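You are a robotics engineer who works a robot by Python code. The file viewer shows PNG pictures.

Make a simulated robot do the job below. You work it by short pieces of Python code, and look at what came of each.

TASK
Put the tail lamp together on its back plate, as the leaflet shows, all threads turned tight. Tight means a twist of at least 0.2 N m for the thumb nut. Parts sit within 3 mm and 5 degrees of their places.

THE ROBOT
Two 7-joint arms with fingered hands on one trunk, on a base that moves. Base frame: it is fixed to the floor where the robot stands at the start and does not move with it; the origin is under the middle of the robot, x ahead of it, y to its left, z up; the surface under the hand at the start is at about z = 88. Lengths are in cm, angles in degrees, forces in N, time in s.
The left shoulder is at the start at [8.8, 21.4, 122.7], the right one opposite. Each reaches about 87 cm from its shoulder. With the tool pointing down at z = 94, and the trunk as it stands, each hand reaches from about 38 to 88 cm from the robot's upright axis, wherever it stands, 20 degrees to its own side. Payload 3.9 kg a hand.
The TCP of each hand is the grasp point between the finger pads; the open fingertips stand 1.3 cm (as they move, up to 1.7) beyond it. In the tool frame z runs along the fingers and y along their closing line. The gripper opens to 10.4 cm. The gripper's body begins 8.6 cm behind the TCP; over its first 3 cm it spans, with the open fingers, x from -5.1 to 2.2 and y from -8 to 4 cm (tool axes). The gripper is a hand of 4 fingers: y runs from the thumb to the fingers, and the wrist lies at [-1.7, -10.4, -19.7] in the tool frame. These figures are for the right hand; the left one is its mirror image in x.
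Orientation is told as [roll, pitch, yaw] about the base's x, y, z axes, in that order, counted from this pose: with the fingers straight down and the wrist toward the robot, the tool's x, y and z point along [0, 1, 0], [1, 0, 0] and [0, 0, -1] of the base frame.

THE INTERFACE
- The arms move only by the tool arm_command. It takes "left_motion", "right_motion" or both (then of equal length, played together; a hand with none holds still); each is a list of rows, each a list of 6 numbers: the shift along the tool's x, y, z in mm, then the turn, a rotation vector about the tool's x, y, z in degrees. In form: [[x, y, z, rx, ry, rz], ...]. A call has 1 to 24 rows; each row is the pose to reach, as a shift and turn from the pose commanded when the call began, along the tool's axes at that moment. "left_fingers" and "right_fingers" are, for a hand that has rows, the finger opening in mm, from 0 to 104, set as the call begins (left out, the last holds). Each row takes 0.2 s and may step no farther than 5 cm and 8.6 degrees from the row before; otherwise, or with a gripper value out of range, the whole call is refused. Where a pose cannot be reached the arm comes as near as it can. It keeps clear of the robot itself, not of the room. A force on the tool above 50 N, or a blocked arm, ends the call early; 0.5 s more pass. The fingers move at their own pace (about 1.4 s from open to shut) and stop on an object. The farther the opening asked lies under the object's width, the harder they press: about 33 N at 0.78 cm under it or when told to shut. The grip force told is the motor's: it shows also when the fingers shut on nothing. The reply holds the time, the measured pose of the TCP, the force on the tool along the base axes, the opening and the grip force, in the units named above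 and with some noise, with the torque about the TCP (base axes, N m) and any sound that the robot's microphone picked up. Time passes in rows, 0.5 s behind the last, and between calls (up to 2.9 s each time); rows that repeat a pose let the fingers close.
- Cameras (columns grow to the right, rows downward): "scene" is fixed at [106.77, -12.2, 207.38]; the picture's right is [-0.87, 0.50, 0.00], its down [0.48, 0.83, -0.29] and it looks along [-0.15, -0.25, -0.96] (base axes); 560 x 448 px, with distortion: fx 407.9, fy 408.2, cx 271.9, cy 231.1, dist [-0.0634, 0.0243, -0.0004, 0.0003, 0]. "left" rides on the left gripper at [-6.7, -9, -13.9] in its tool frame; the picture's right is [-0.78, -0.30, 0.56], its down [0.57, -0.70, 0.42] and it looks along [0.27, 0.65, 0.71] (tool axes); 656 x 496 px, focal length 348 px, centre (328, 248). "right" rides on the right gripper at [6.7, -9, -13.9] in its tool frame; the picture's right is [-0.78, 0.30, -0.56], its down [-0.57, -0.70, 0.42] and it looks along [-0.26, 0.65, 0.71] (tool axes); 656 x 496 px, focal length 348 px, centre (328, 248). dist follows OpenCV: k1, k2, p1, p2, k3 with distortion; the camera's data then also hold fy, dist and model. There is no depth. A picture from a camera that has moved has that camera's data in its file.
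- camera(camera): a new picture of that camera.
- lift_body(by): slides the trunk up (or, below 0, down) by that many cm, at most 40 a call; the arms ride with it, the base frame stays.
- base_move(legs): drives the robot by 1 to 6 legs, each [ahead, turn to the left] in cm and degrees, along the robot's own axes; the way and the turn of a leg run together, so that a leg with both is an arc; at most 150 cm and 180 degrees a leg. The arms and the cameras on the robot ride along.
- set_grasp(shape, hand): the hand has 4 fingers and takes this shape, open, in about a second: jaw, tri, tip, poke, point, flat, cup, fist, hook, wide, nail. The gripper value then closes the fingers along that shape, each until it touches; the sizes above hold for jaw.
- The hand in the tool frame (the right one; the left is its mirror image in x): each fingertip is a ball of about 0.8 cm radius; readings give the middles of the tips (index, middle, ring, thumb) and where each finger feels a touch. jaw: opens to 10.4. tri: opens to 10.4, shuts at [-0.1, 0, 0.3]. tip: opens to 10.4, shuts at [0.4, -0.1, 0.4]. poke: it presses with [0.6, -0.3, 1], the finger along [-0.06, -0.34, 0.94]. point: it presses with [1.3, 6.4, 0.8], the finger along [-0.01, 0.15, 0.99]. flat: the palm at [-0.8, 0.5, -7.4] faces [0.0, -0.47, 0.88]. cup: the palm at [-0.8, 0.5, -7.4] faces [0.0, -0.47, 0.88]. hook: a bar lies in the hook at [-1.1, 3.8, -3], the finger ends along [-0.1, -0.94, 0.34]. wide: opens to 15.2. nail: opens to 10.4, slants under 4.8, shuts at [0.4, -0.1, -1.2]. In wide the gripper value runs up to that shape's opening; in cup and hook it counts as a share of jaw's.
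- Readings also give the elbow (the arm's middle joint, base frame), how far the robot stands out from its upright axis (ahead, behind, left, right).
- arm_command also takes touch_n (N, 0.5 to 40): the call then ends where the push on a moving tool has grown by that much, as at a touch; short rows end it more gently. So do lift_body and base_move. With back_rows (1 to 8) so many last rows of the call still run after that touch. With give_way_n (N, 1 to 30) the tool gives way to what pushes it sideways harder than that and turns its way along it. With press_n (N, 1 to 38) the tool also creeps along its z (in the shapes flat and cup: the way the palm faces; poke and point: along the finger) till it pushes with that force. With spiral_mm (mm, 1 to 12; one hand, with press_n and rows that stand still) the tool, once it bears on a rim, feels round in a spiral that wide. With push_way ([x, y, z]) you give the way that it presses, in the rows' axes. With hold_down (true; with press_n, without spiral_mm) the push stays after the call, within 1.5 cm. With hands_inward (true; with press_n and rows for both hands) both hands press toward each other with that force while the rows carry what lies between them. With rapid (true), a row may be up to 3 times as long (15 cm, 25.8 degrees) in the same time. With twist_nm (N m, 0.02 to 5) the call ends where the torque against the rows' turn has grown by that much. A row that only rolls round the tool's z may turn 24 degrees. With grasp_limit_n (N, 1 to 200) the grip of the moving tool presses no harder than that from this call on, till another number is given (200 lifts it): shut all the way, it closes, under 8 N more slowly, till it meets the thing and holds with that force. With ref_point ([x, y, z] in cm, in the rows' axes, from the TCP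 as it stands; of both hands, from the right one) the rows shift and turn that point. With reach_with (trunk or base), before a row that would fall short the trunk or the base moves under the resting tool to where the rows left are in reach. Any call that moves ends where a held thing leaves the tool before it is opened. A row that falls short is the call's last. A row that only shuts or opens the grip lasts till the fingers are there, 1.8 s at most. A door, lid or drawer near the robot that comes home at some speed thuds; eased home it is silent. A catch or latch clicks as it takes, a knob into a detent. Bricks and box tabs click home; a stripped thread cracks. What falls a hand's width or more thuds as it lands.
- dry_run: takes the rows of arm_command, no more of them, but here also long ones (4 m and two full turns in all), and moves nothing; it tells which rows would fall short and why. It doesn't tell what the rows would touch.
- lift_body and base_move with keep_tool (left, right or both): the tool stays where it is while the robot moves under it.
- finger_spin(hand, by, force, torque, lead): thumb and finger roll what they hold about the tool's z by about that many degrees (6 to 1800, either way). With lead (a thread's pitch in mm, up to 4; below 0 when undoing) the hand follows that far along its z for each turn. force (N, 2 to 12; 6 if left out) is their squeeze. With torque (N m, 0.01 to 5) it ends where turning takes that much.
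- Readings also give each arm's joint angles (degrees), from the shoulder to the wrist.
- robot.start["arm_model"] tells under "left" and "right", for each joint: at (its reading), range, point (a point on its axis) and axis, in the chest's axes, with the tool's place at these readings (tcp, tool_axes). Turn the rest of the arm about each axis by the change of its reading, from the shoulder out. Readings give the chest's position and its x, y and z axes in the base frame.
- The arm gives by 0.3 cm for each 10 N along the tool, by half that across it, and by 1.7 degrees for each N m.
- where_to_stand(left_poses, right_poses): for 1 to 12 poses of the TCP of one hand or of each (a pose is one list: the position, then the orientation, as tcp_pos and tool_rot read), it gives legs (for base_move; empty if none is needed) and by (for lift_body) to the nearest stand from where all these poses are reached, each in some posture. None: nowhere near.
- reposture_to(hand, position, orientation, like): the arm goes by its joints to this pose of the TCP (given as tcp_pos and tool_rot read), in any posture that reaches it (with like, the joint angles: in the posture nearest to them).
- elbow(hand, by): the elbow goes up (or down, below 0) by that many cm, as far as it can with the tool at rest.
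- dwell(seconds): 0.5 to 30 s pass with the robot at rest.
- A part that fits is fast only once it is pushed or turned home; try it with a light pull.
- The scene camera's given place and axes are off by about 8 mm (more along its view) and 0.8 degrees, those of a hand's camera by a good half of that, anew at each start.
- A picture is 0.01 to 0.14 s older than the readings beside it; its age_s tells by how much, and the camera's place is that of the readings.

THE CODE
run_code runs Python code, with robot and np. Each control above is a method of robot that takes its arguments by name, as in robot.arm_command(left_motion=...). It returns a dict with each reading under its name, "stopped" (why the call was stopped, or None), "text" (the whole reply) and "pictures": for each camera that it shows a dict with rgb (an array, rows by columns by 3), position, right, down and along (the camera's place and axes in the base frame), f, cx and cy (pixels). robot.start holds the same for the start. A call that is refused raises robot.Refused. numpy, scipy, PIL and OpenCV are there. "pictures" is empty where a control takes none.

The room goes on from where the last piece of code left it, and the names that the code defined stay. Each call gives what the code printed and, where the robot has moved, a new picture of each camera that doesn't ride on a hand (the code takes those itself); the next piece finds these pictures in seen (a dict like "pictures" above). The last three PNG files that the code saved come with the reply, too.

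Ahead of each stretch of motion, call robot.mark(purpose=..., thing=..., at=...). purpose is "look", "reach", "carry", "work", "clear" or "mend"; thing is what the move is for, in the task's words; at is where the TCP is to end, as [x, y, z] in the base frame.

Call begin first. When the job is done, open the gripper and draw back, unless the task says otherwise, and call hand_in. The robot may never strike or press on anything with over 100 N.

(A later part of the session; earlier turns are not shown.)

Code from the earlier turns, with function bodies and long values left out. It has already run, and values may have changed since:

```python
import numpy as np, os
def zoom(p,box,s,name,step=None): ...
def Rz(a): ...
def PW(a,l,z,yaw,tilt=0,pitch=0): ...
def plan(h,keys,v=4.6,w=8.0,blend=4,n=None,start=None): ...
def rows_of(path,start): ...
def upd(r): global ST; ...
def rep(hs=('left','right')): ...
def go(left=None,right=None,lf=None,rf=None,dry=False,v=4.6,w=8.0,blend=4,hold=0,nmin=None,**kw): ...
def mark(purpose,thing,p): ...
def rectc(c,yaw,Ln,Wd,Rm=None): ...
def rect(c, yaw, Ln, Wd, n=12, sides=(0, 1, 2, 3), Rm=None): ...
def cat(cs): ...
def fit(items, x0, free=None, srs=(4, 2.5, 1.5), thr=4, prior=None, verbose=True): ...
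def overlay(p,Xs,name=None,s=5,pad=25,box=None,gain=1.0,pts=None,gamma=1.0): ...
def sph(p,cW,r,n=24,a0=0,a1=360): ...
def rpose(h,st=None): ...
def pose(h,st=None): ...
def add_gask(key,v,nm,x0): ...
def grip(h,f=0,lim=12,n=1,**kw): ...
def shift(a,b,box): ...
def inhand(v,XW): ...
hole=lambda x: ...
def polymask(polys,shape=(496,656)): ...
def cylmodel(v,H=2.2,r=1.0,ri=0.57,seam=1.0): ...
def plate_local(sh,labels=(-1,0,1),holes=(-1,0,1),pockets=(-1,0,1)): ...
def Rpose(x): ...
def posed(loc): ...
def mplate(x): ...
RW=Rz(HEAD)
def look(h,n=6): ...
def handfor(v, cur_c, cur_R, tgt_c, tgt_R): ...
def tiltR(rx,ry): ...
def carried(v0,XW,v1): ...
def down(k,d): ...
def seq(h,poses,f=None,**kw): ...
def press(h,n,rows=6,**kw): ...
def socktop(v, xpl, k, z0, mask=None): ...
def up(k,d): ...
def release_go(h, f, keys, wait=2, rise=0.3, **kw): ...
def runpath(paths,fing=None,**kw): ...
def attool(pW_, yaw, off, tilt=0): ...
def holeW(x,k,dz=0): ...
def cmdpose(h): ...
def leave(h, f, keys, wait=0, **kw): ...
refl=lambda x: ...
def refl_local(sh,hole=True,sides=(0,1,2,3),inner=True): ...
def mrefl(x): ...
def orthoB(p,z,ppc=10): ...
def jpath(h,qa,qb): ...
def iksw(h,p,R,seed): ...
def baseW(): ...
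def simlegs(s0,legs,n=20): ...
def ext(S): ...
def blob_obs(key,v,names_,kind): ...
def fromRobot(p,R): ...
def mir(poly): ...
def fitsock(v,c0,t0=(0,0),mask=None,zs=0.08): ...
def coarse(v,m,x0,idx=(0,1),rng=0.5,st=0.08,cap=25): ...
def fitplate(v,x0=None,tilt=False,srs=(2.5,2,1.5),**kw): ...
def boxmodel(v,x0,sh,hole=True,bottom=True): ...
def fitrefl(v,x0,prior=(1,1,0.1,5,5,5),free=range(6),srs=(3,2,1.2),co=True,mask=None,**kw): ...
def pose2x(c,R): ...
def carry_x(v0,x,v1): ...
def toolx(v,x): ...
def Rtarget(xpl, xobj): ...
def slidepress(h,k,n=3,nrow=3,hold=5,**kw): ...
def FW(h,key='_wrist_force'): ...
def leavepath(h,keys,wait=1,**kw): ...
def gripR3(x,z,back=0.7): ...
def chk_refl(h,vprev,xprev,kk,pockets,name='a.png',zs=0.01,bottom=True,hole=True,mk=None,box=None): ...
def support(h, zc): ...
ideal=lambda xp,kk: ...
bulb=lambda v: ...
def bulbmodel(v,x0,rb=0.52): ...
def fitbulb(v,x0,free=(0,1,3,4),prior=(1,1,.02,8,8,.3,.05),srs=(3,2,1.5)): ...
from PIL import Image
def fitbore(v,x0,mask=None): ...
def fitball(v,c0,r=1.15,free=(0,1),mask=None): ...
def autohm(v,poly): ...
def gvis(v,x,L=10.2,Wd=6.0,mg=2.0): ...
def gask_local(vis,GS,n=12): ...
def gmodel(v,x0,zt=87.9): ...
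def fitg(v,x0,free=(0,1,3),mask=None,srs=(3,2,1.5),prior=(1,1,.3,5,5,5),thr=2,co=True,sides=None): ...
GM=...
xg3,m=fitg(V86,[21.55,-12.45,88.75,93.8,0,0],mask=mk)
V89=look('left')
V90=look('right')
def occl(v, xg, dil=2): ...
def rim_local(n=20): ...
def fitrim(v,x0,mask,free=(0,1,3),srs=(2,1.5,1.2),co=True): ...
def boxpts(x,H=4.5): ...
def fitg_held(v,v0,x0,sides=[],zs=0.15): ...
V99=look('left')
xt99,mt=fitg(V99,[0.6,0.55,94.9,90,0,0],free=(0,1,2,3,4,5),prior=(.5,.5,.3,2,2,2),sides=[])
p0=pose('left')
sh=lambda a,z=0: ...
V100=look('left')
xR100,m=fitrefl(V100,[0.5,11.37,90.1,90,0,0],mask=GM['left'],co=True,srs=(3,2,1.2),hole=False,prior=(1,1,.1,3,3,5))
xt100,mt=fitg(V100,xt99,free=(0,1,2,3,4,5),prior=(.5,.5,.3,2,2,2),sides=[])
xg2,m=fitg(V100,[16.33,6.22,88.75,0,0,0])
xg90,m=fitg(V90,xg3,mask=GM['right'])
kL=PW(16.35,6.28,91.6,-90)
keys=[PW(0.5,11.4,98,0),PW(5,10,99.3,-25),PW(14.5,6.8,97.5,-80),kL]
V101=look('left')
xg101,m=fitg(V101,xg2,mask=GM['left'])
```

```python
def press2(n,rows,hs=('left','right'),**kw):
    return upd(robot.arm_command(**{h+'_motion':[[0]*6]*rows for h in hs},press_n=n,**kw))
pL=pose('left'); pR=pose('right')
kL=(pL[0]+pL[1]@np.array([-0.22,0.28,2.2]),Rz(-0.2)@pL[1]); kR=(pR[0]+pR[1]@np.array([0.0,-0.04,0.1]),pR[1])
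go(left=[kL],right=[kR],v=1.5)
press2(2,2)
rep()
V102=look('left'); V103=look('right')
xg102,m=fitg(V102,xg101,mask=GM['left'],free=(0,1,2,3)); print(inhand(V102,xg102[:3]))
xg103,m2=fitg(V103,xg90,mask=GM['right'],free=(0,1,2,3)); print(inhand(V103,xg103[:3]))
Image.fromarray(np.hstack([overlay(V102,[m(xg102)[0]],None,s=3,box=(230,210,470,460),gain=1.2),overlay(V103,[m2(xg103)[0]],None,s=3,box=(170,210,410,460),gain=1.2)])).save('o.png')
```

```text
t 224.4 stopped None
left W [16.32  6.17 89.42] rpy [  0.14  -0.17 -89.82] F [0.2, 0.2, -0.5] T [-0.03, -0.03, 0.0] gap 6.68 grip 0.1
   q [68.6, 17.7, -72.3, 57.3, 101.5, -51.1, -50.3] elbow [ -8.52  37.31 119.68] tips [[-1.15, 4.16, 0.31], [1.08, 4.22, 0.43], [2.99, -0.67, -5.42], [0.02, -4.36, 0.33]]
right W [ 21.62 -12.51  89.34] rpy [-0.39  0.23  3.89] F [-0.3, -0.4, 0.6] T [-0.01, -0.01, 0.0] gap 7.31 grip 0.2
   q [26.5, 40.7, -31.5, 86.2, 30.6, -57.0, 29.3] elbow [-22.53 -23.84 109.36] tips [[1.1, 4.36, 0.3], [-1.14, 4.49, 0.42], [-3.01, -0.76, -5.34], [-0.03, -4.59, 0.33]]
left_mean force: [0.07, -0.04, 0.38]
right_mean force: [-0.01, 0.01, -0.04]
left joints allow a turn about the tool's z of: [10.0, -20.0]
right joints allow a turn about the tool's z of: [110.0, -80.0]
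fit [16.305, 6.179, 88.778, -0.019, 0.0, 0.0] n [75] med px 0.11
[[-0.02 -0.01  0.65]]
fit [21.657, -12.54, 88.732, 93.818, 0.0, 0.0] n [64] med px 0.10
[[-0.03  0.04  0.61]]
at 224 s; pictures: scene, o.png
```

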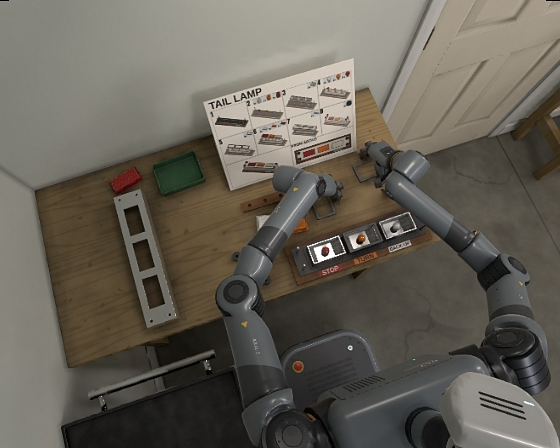

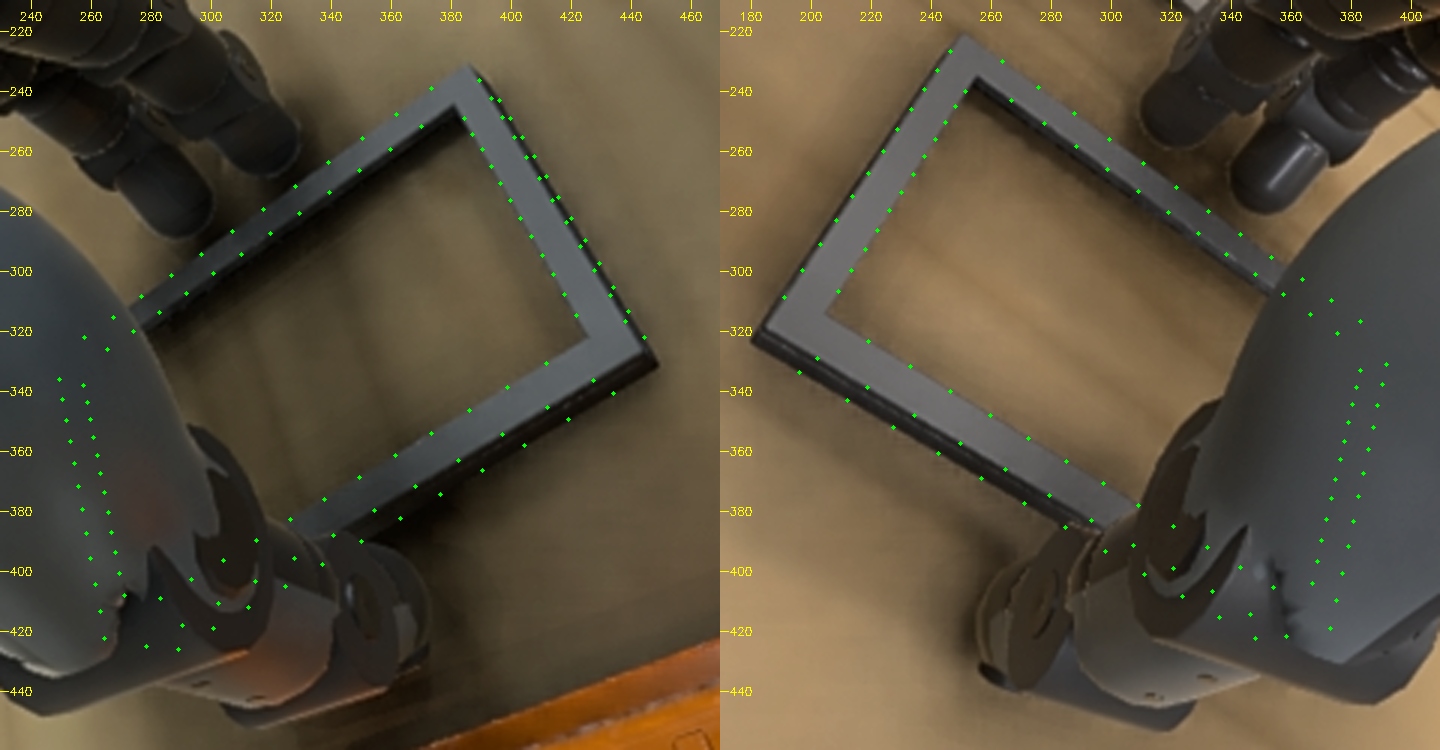

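```python
press2(6,6,left_fingers=0,right_fingers=0,grasp_limit_n=4.5)
rep()
V104=look('left'); V105=look('right')
xg104,m=fitg(V104,xg102,mask=GM['left'],free=(0,1,2,3)); print(inhand(V104,xg104[:3]))
xg105,m2=fitg(V105,xg103,mask=GM['right'],free=(0,1,2,3)); print(inhand(V105,xg105[:3]))
Image.fromarray(np.hstack([overlay(V104,[m(xg104)[0]],None,s=3,box=(230,210,470,460),gain=1.2),overlay(V105,[m2(xg105)[0]],None,s=3,box=(170,210,410,460),gain=1.2)])).save('o.png')
```

```text
t 227.0 stopped None
left W [16.32  6.21 89.33] rpy [  0.31  -0.16 -89.84] F [0.2, -1.1, 5.9] T [-0.03, -0.08, -0.01] gap 5.64 grip 4.7
   q [68.5, 17.3, -72.2, 56.7, 101.3, -51.1, -50.7] elbow [ -8.58  37.4  119.43] tips [[-1.02, 3.54, 0.46], [1.15, 3.61, 0.39], [3.01, -0.6, -6.12], [0.07, -3.74, 0.36]]
right W [ 21.39 -12.45  89.12] rpy [-0.49 -0.22  3.44] F [-0.6, 0.1, 6.4] T [0.01, -0.03, 0.06] gap 5.61 grip 4.4
   q [26.2, 40.3, -31.5, 85.8, 29.8, -56.5, 29.8] elbow [-22.48 -23.16 109.29] tips [[1.07, 3.48, 0.39], [-1.1, 3.38, 0.4], [-2.96, -0.55, -6.24], [0.03, -3.96, 0.32]]
left_mean force: [0.12, -0.7, 5.86]
left_touch: [[-1.01, 2.9, 0.4], [0.97, 3.29, 0.79], -, [-0.08, -3.43, 0.62]]
right_mean force: [-0.77, 0.67, 5.92]
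right_touch: [[1.22, 3.18, 0.85], [-1.0, 2.96, 0.62], -, [0.02, -3.44, 0.48]]
left joints allow a turn about the tool's z of: [10.0, -20.0]
right joints allow a turn about the tool's z of: [110.0, -80.0]
fit [16.33, 6.148, 88.746, -0.15, 0.0, 0.0] n [74] med px 0.06
[[0.01 0.06 0.59]]
fit [21.232, -12.519, 88.638, 93.794, 0.0, 0.0] n [62] med px 0.10
[[-0.05 -0.16  0.48]]
at 227 s; pictures: scene, o.png
```

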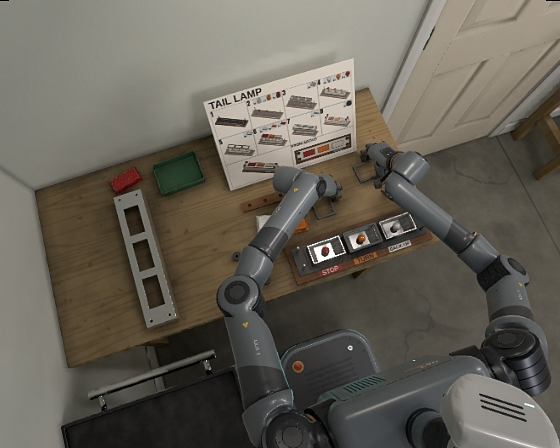

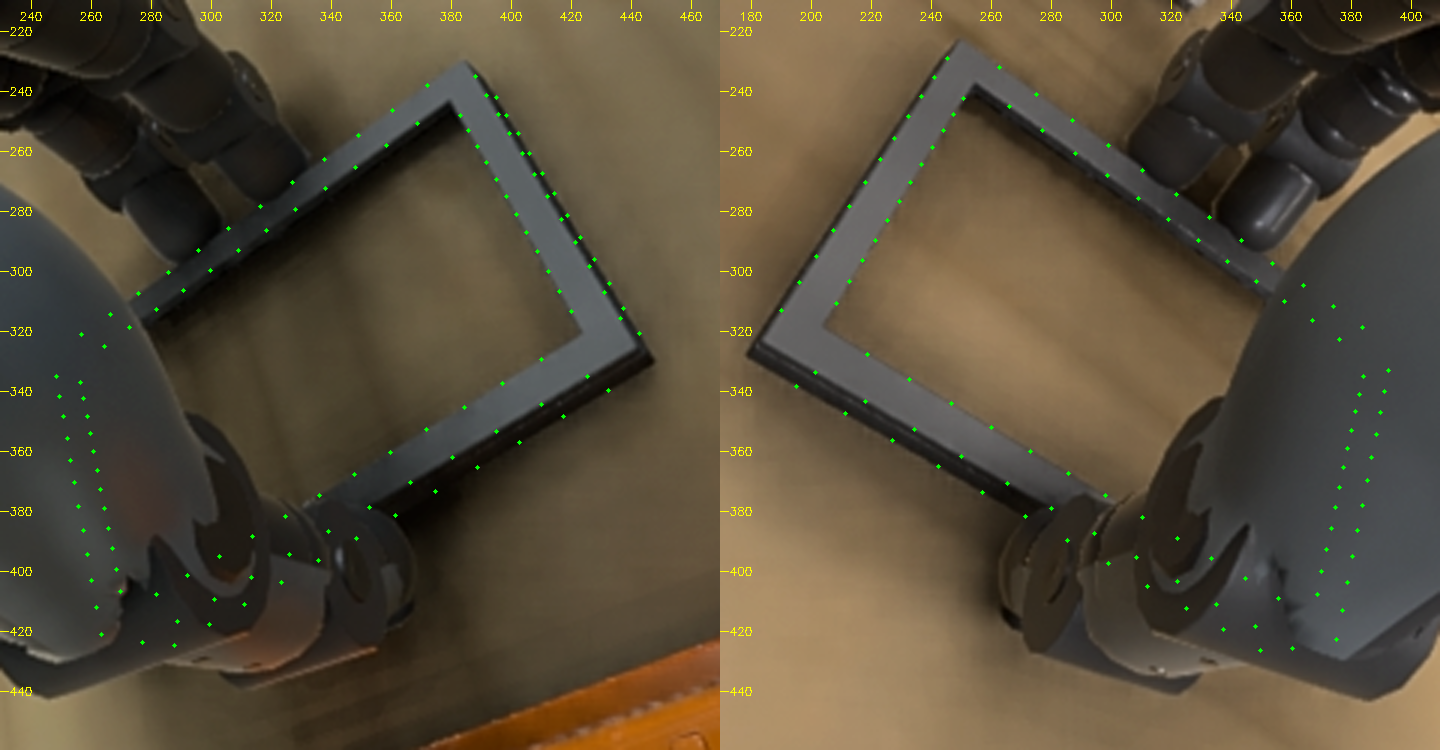

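```python
pL=pose('left'); pR=pose('right')
kL=handfor(V104,xg104[:3],Rpose(xg104),np.array([0.62,11.42,96.7]),Rz(90))
kR=handfor(V105,xg105[:3],Rpose(xg105),np.array([0.62,-10.6,96.7]),Rz(90))
def lifted(h,keys,n=None,steps=(0.4,0.9,1.6),**kw):
    p0=pose(h); off=p0[0]-cmdpose(h)[0]
    path=[up(p0,z-off[2]) for z in steps]+plan(h,keys,start=up(p0,steps[-1]-off[2]),n=n,**kw)
    return [(p+off,R) for p,R in path]
pll=lifted('left',[PW(16,6.5,95,-85),PW(11,8.5,99,-50),PW(2,11.2,99.2,-5),up(kL,0.8),kL],blend=2.5)
prr=lifted('right',[PW(21,-12.3,95,3.5),PW(14,-11.4,99.2,2),PW(2,-10.7,99.2,0),up(kR,0.8),kR],blend=2.5,n=len(pll)-3)
pll+=[pll[-1]]; prr+=[prr[-1]]
print(len(pll),len(prr))
print(robot.dry_run(left_motion=rows_of(pll,pL),right_motion=rows_of(prr,pR))['text'])
```

```text
17 17
every row is in reach
left fingertips at the last pose, as now bent (base frame): [[79.6, -31.9, 96.9], [81.7, -32.4, 96.9], [84.3, -28.7, 103.4], [81.9, -25.1, 97.0]]
right fingertips at the last pose, as now bent (base frame): [[59.8, -28.4, 97.0], [57.7, -28.0, 97.0], [56.7, -23.7, 103.6], [60.2, -21.0, 97.1]]
at 227 s; pictures: scene
```

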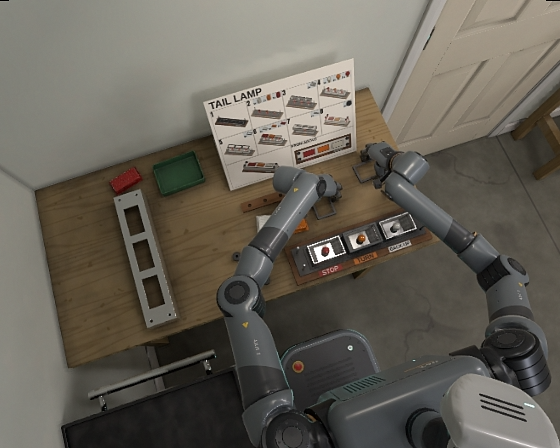

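```python
mark('carry','gasket',kL)
r=runpath({'left':pll,'right':prr})
rep()
V106=look('left'); V107=look('right')
Image.fromarray(V106['rgb']).resize((1312,992)).save('o.png'); Image.fromarray(V107['rgb']).resize((1312,992)).save('v.png')
```

```text
t 230.9 stopped None
left W [ 0.47 11.53 97.35] rpy [0.66 0.3  0.12] F [0.5, 0.0, -0.7] T [-0.01, -0.01, -0.05] gap 5.62 grip 4.6
   q [60.1, 37.1, -84.0, 124.0, 24.9, -92.0, 101.0] elbow [-11.42  48.07 118.24] tips [[-1.02, 3.54, 0.46], [1.15, 3.61, 0.39], [3.01, -0.6, -6.12], [0.07, -3.74, 0.36]]
right W [  0.87 -10.66  97.31] rpy [-0.09 -0.01  0.19] F [0.7, -0.1, 0.1] T [0.0, 0.01, -0.01] gap 5.52 grip 4.3
   q [-8.4, 53.7, -17.7, 137.4, 21.1, -73.4, 45.5] elbow [-38.71 -30.03 110.17] tips [[1.07, 3.48, 0.39], [-1.1, 3.38, 0.4], [-2.96, -0.55, -6.24], [-0.05, -3.79, 0.23]]
left_touch: [[-0.98, 2.84, 0.56], [1.11, 2.99, 0.54], -, [-0.03, -3.1, 0.52]]
right_touch: [[1.05, 2.76, 0.48], [-1.08, 2.79, 0.49], -, [-0.03, -3.18, 0.69]]
left joints allow a turn about the tool's z of: [260.0, -70.0]
right joints allow a turn about the tool's z of: [40.0, -240.0]
at 231 s; pictures: scene, o.png, v.png
```

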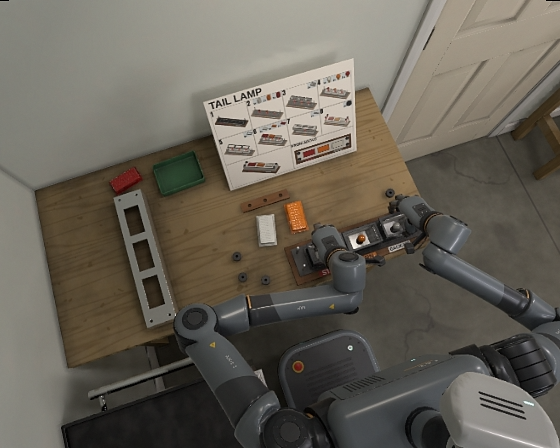

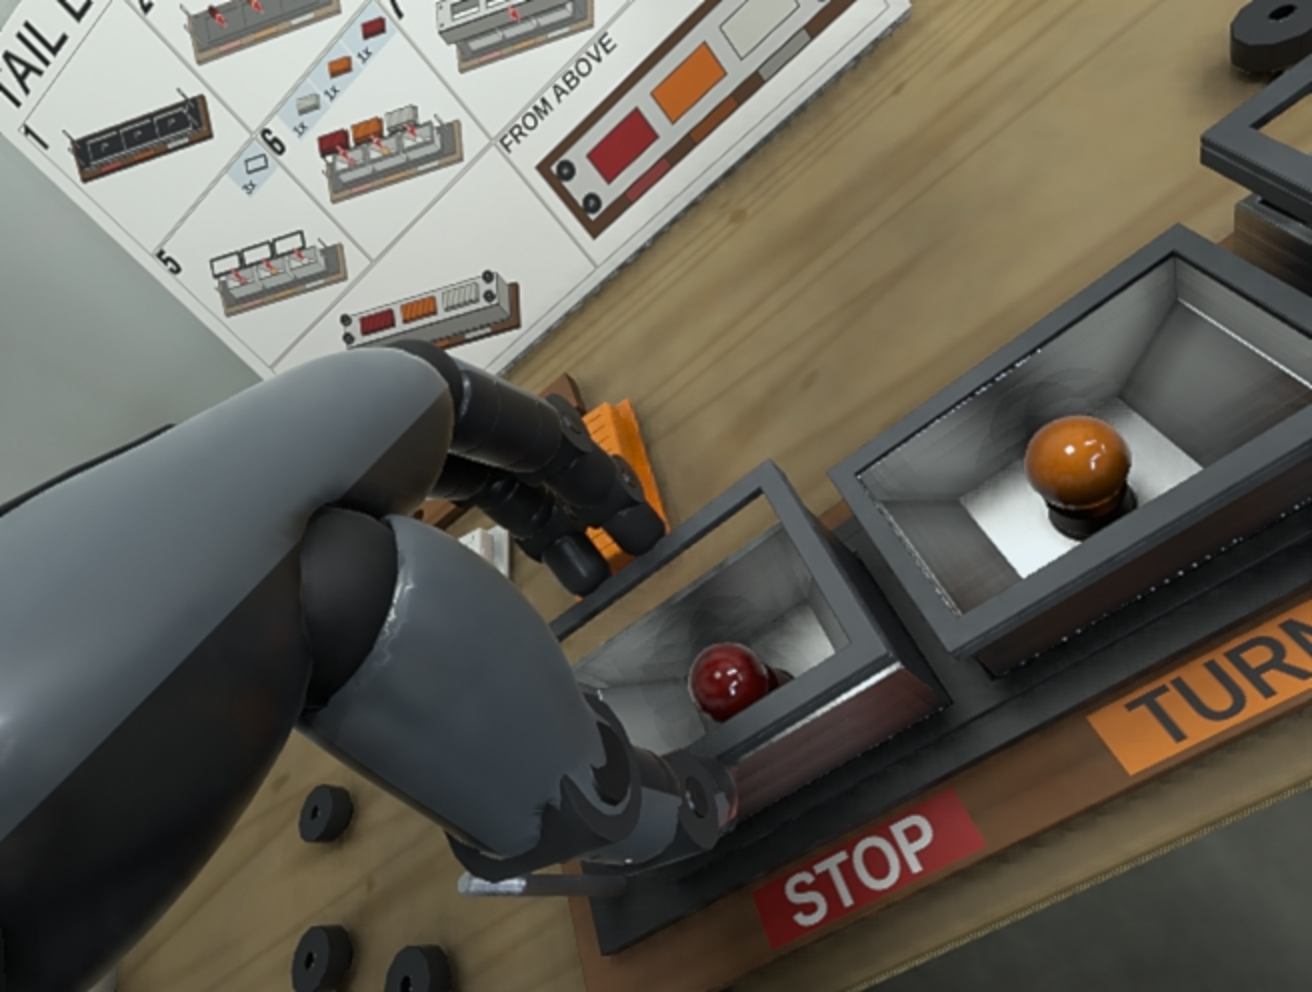

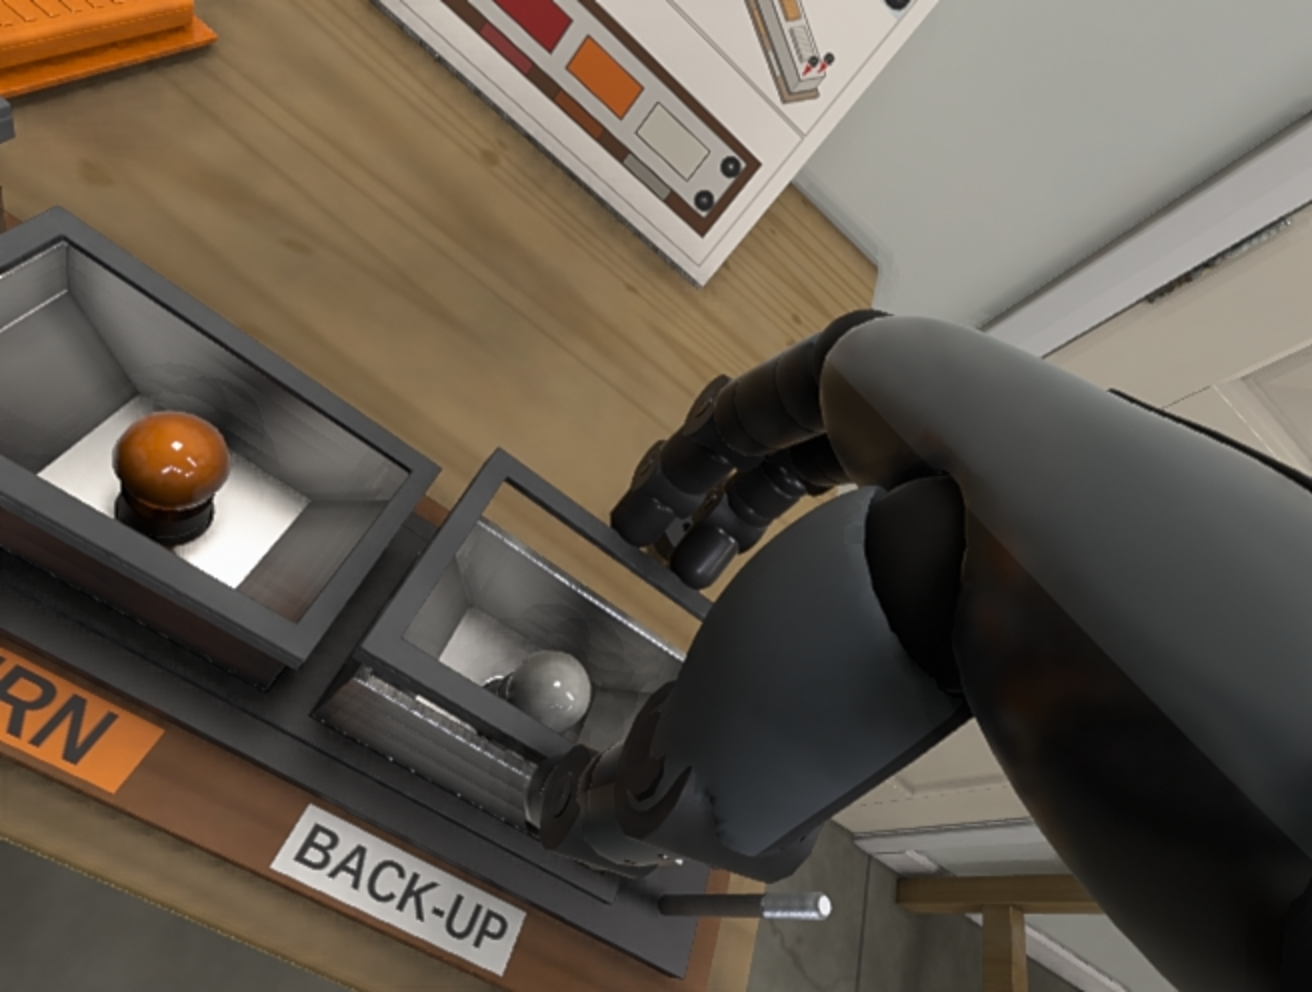

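```python
def rim_local(n=30): return cat([rect([0,0,0],0,9.58,5.4,n),rect([0,0,0],0,9.08,4.9,n)])
out={}
ims=[]
for v,v0,x0,kk in ((V106,V104,xg104,1),(V107,V105,xg105,-1)):
    xg,m=fitg_held(v,v0,x0); print('in hand',inhand(v,xg[:3]))
    xt,mt=fitg(v,[0.6,0.4,94.85,90,0,0],free=(0,1,2,3),prior=(.5,.5,.3,2,2,2),sides=[])
    xr,mr=fitrim(v,[xt[0],xt[1]+11*kk,xt[2]-0.3,90,0,0],GM[v['hand']]|occl(v,xg,1),co=False,free=(0,2,3))
    out[v['hand']]=(xg,xt,xr)
    cs=posed((np.array(rectc([0,0,0],0,9.58,5.4)),np.zeros((4,3))))(xr)[0]
    ims.append(overlay(v,[m(xg)[0],mr(xr)[0],cs],v['hand']+'.png',s=7,pad=8,gain=1.5,box=(290,220,470,400) if kk==1 else (160,215,350,400)))
Image.fromarray(np.hstack([zoom(V106,(430,315,470,355),16,'t.png') and np.array(Image.open('t.png')) if False else overlay(V106,[np.zeros((1,3))],None,s=16,box=(430,315,470,355),gain=1.5),overlay(V107,[np.zeros((1,3))],None,s=16,box=(160,315,200,355),gain=1.5)])).save('z.png')
```

```text
fit [0.528, 11.529, 96.569, 90.193, -0.907, -0.904] n [57] med px 0.24
in hand [[-0.01  0.06  0.78]]
fit [0.547, 0.427, 94.692, 90.248, 0.0, 0.0] n [83] med px 0.16
fit [0.62, 11.427, 94.34, 89.925, 0.0, 0.0] n [76] med px 0.16
fit [0.702, -10.673, 96.579, 89.723, 0.781, -2.012] n [54] med px 0.20
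in hand [[-0.02 -0.16  0.74]]
fit [0.451, 0.282, 94.849, 90.274, 0.0, 0.0] n [68] med px 0.20
fit [0.442, -10.718, 94.487, 89.64, 0.0, 0.0] n [81] med px 0.46
at 231 s; pictures: left.png, right.png, z.png
```

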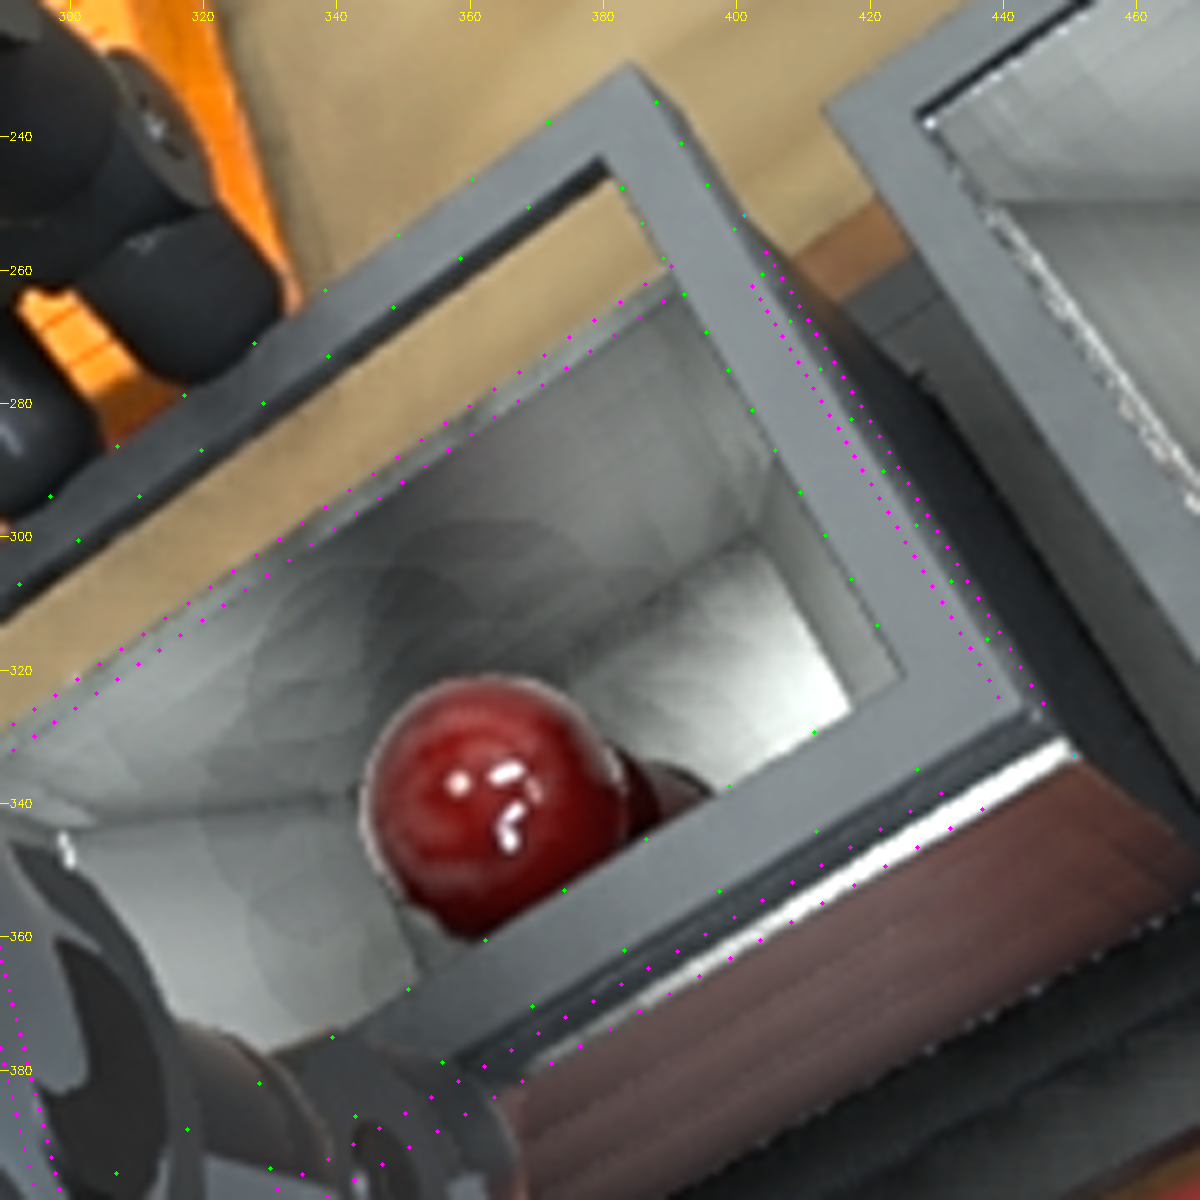

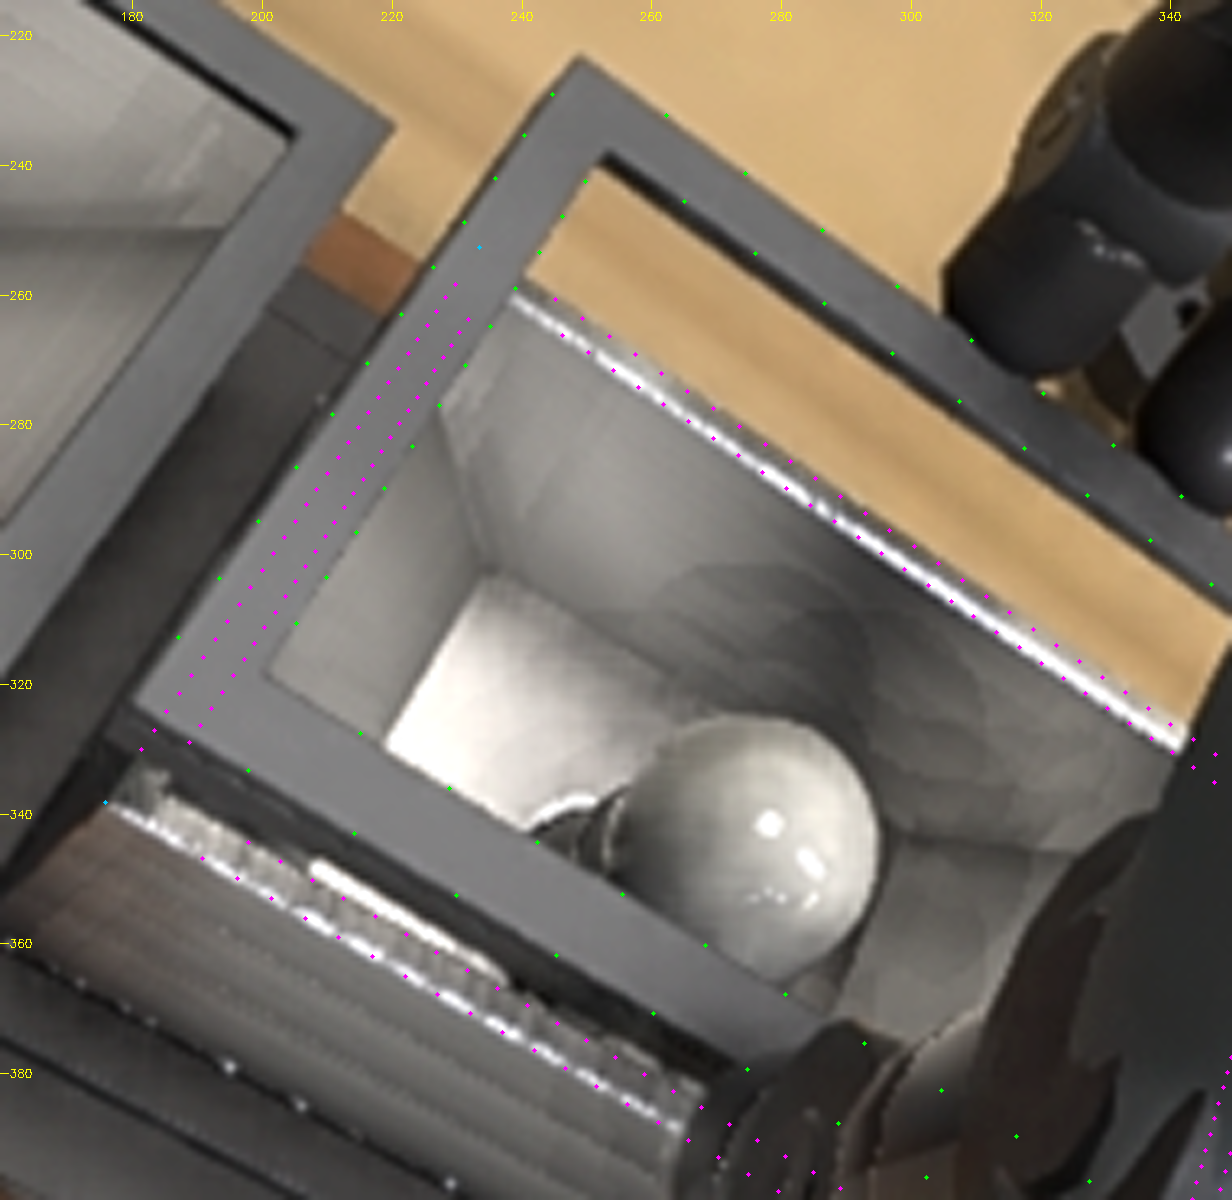

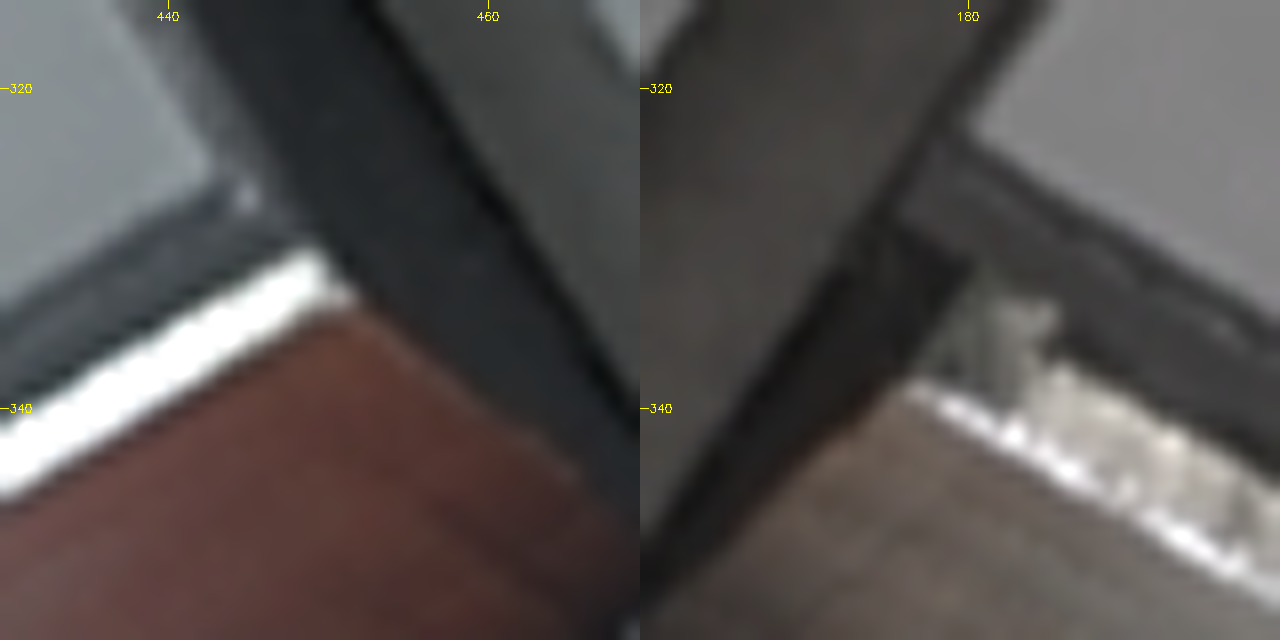

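```python
ks={}
for h,v in (('left',V106),('right',V107)):
    xg,xt,xr=out[h]
    Rcur=Rpose([*xg[:4],xg[4]*0.7,xg[5]*0.7])
    ks[h]=handfor(v,xg[:3],Rcur,np.array([xr[0],xr[1],xr[2]+0.8+0.4]),Rz(xr[3]))
go(left=[ks['left']],right=[ks['right']],v=1.0,nmin=2,hold=1)
rep()
V108=look('left'); V109=look('right')
out2={}
for v,v0,kk in ((V108,V106,1),(V109,V107,-1)):
    h=v['hand']; xg0,xt0,xr0=out[h]
    xg,m=fitg_held(v,v0,xg0); print('in hand',inhand(v,xg[:3]))
    xt,mt=fitg(v,xt0,free=(0,1,2,3),prior=(.5,.5,.3,2,2,2),sides=[])
    xr=xr0+(xt-xt0); print('rim by neighbour',xr)
    xr2,mr=fitrim(v,xr,GM[h]|occl(v,xg,1),co=False,free=(0,3))
    out2[h]=(xg,xt,xr,xr2); print(h,'offset',xr[:3]-xg[:3],xr2[0]-xg[0],xr[3]-xg[3])
    overlay(v,[m(xg)[0],mr(xr)[0]],h+'.png',s=6,pad=8,gain=1.5,box=(290,220,470,400) if kk==1 else (160,215,350,400))
```

```text
t 231.8 stopped None
left W [ 0.89 11.45 96.24] rpy [0.94 0.78 0.15] F [0.8, 0.6, -0.1] T [-0.02, 0.0, 0.0] gap 5.49 grip 5.0
   q [60.5, 36.4, -85.4, 122.2, 25.0, -90.6, 101.5] elbow [-11.16  47.44 118.15] tips [[-1.02, 3.54, 0.46], [1.15, 3.61, 0.39], [2.98, -0.5, -6.18], [0.05, -3.73, 0.28]]
right W [  0.76 -10.83  96.44] rpy [-0.88  1.34 -0.29] F [0.3, -0.7, 0.3] T [0.04, 0.0, 0.02] gap 5.56 grip 4.1
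   q [-7.8, 53.5, -19.1, 136.6, 20.4, -74.3, 45.8] elbow [-38.57 -29.78 110.3 ] tips [[1.07, 3.48, 0.39], [-1.1, 3.38, 0.4], [-2.96, -0.55, -6.24], [-0.06, -3.81, 0.29]]
left_touch: [[-0.96, 2.86, 0.51], [1.04, 3.01, 0.63], -, [0.08, -3.02, 0.53]]
right_touch: [[0.96, 2.79, 0.52], [-1.01, 2.8, 0.54], -, [-0.13, -3.2, 0.68]]
left joints allow a turn about the tool's z of: [80.0, -70.0]
right joints allow a turn about the tool's z of: [40.0, -240.0]
fit [0.941, 11.501, 95.5, 88.937, -1.614, 0.533] n [57] med px 0.19
in hand [[0.04 0.06 0.74]]
fit [0.745, 0.599, 94.699, 90.299, 0.0, 0.0] n [85] med px 0.17
rim by neighbour [ 0.82 11.6  94.35 89.98  0.    0.  ]
fit [0.817, 11.599, 94.347, 89.825, 0.0, 0.0] n [54] med px 0.12
left offset [-0.12  0.1  -1.15] -0.12371970855934067 1.0391110444750637
fit [0.567, -10.9, 95.762, 90.422, 0.716, -0.106] n [54] med px 0.27
in hand [[-0.06 -0.17  0.68]]
fit [0.569, 0.247, 94.856, 90.228, 0.0, 0.0] n [68] med px 0.25
rim by neighbour [  0.56 -10.75  94.49  89.59   0.     0.  ]
fit [0.576, -10.753, 94.494, 89.392, 0.0, 0.0] n [52] med px 0.39
right offset [-0.01  0.15 -1.27] 0.008370234808247723 -0.8278325832666127
at 232 s; pictures: scene, left.png, right.png
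```

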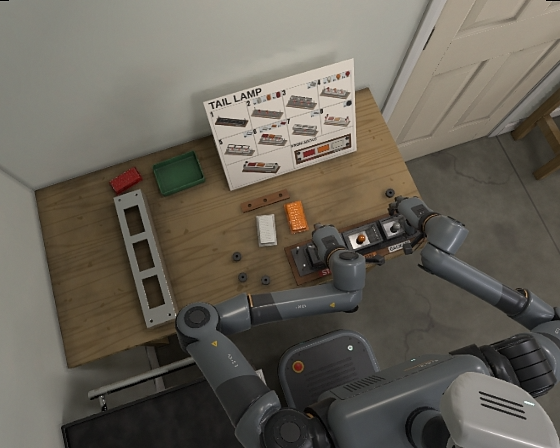

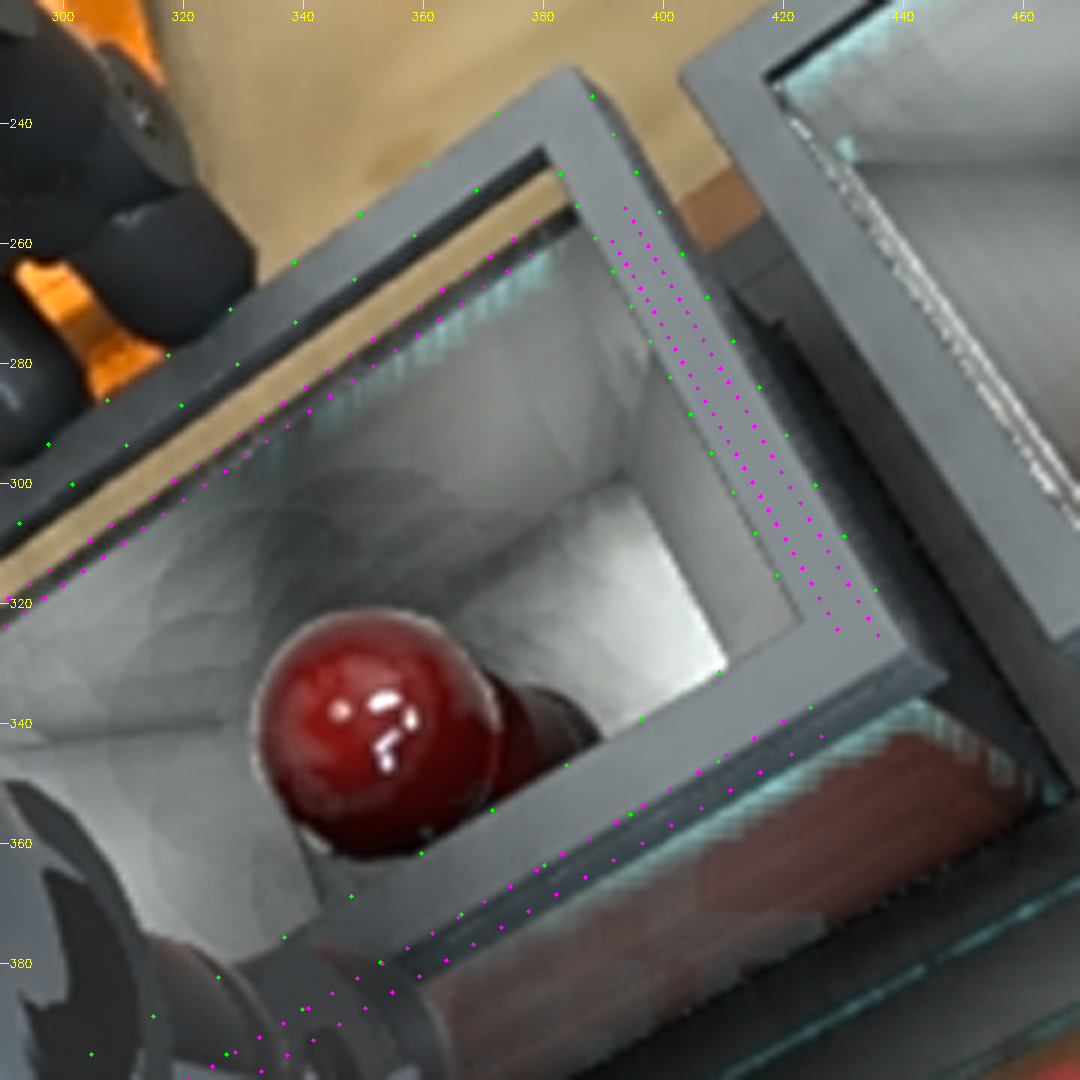

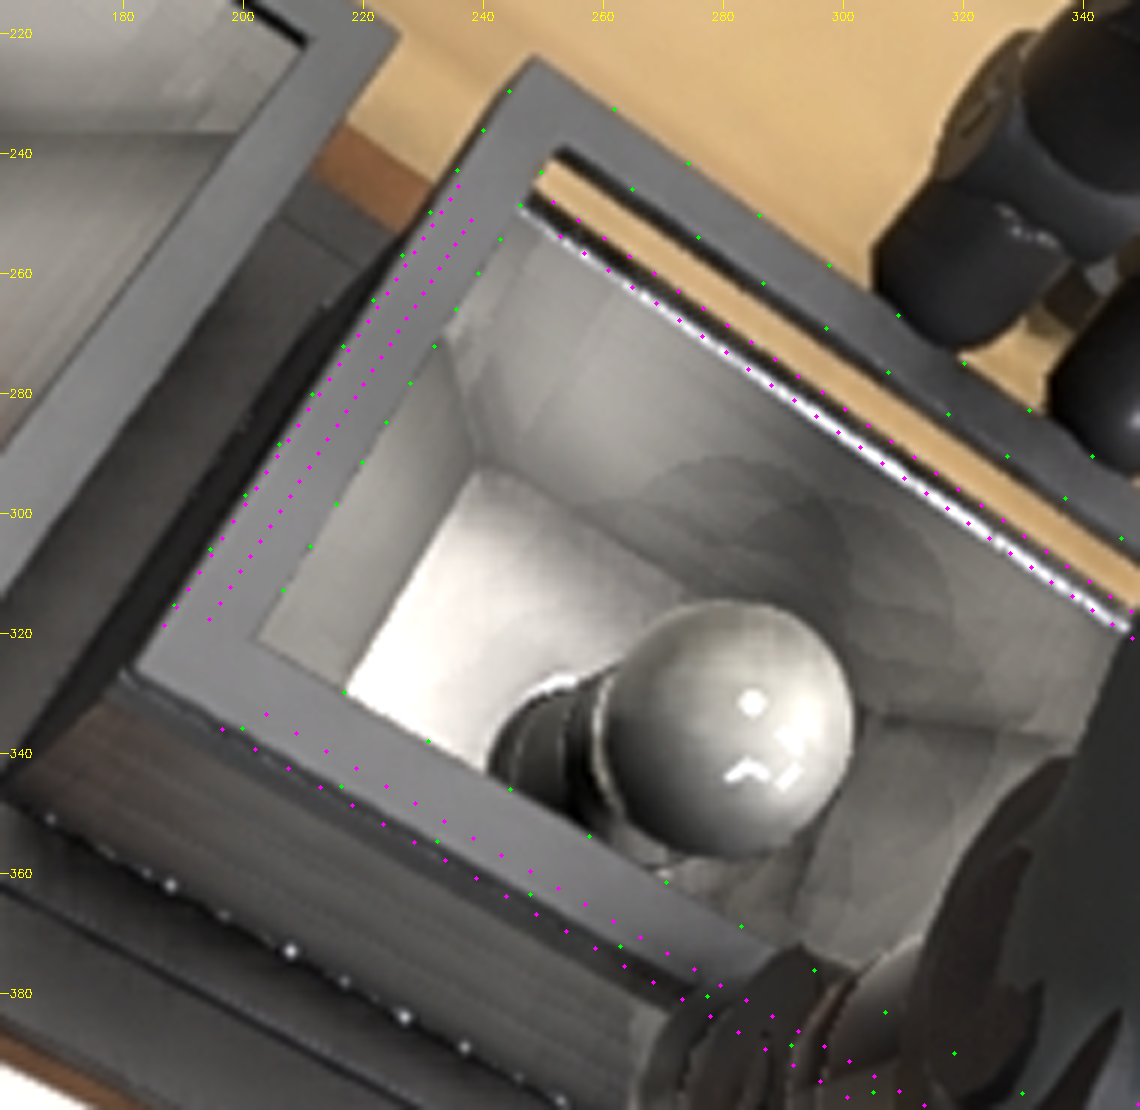

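```python
def trim(views,prev,gap,tl=0.7):
    ks={}
    for v in views:
        h=v['hand']; xg,xt,xr,xr2=prev[h]
        Rcur=Rpose([*xg[:4],xg[4]*tl,xg[5]*tl])
        ks[h]=handfor(v,xg[:3],Rcur,np.array([(xr[0]+xr2[0])/2,xr[1],xr[2]+0.8+gap]),Rz((xr[3]+xr2[3])/2))
    return ks
def remeasure(pairs,prev):
    o={}
    for v,v0 in pairs:
        h=v['hand']; xg0,xt0,xr0,_=prev[h]
        xg,m=fitg_held(v,v0,xg0); print('in hand',inhand(v,xg[:3]))
        xt,mt=fitg(v,xt0,free=(0,1,2,3),prior=(.5,.5,.3,2,2,2),sides=[])
        xr=xr0+(xt-xt0)
        xr2,mr=fitrim(v,xr,GM[h]|occl(v,xg,0),co=False,free=(0,3))
        o[h]=(xg,xt,xr,xr2); print('==',h,'offset',xr[:3]-xg[:3],'a direct %.2f'%(xr2[0]-xg[0]),'yaw %.2f %.2f'%(xr[3]-xg[3],xr2[3]-xg[3]),'tilt',xg[4:])
        overlay(v,[m(xg)[0],mr(xr)[0]],h+'.png',s=6,pad=8,gain=1.5,box=(290,220,470,400) if h=='left' else (160,215,350,400))
    return o
ks=trim((V108,V109),out2,0.25)
go(left=[ks['left']],right=[ks['right']],v=1.0,nmin=2)
rep()
V110=look('left'); V111=look('right')
out3=remeasure(((V110,V108),(V111,V109)),out2)
```

```text
t 232.8 stopped None
left W [ 0.58 11.45 96.07] rpy [2.14 0.36 0.62] F [-0.1, -0.3, 0.3] T [0.01, 0.02, 0.01] gap 5.5 grip 3.7
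   q [60.7, 35.6, -85.9, 121.9, 24.8, -92.2, 101.8] elbow [-11.08  47.21 117.96] tips [[-1.02, 3.54, 0.46], [1.15, 3.61, 0.39], [2.98, -0.5, -6.18], [-0.01, -3.63, 0.27]]
right W [  0.84 -10.51  96.26] rpy [-1.29  1.43 -1.11] F [0.5, -0.1, -0.2] T [-0.01, 0.0, -0.03] gap 5.56 grip 4.8
   q [-7.2, 53.1, -20.1, 136.3, 19.1, -75.3, 46.7] elbow [-38.31 -29.58 109.87] tips [[1.07, 3.48, 0.39], [-1.1, 3.38, 0.4], [-2.96, -0.55, -6.24], [0.01, -3.77, 0.35]]
left_touch: [[-1.0, 2.87, 0.55], [1.16, 2.91, 0.66], -, [-0.01, -3.1, 0.57]]
right_touch: [[0.98, 2.72, 0.52], [-1.14, 2.81, 0.49], -, [-0.02, -3.18, 0.66]]
left joints allow a turn about the tool's z of: [260.0, -70.0]
right joints allow a turn about the tool's z of: [40.0, -240.0]
fit [0.645, 11.462, 95.31, 90.356, -0.154, -0.053] n [57] med px 0.24
in hand [[-0.01  0.07  0.76]]
fit [0.582, 0.511, 94.66, 90.302, 0.0, 0.0] n [82] med px 0.19
fit [0.666, 11.511, 94.308, 89.911, 0.0, 0.0] n [55] med px 0.14
== left offset [ 0.01  0.05 -1.  ] a direct 0.02 yaw -0.38 -0.45 tilt [-0.15 -0.05]
fit [0.643, -10.524, 95.577, 88.556, 0.238, 0.051] n [54] med px 0.23
in hand [[-0.   -0.18  0.69]]
fit [0.615, 0.407, 94.857, 90.203, 0.0, 0.0] n [67] med px 0.22
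fit [0.654, -10.593, 94.495, 90.036, 0.0, 0.0] n [51] med px 0.39
== right offset [-0.04 -0.07 -1.08] a direct 0.01 yaw 1.01 1.48 tilt [0.24 0.05]
at 233 s; pictures: scene, left.png, right.png
```

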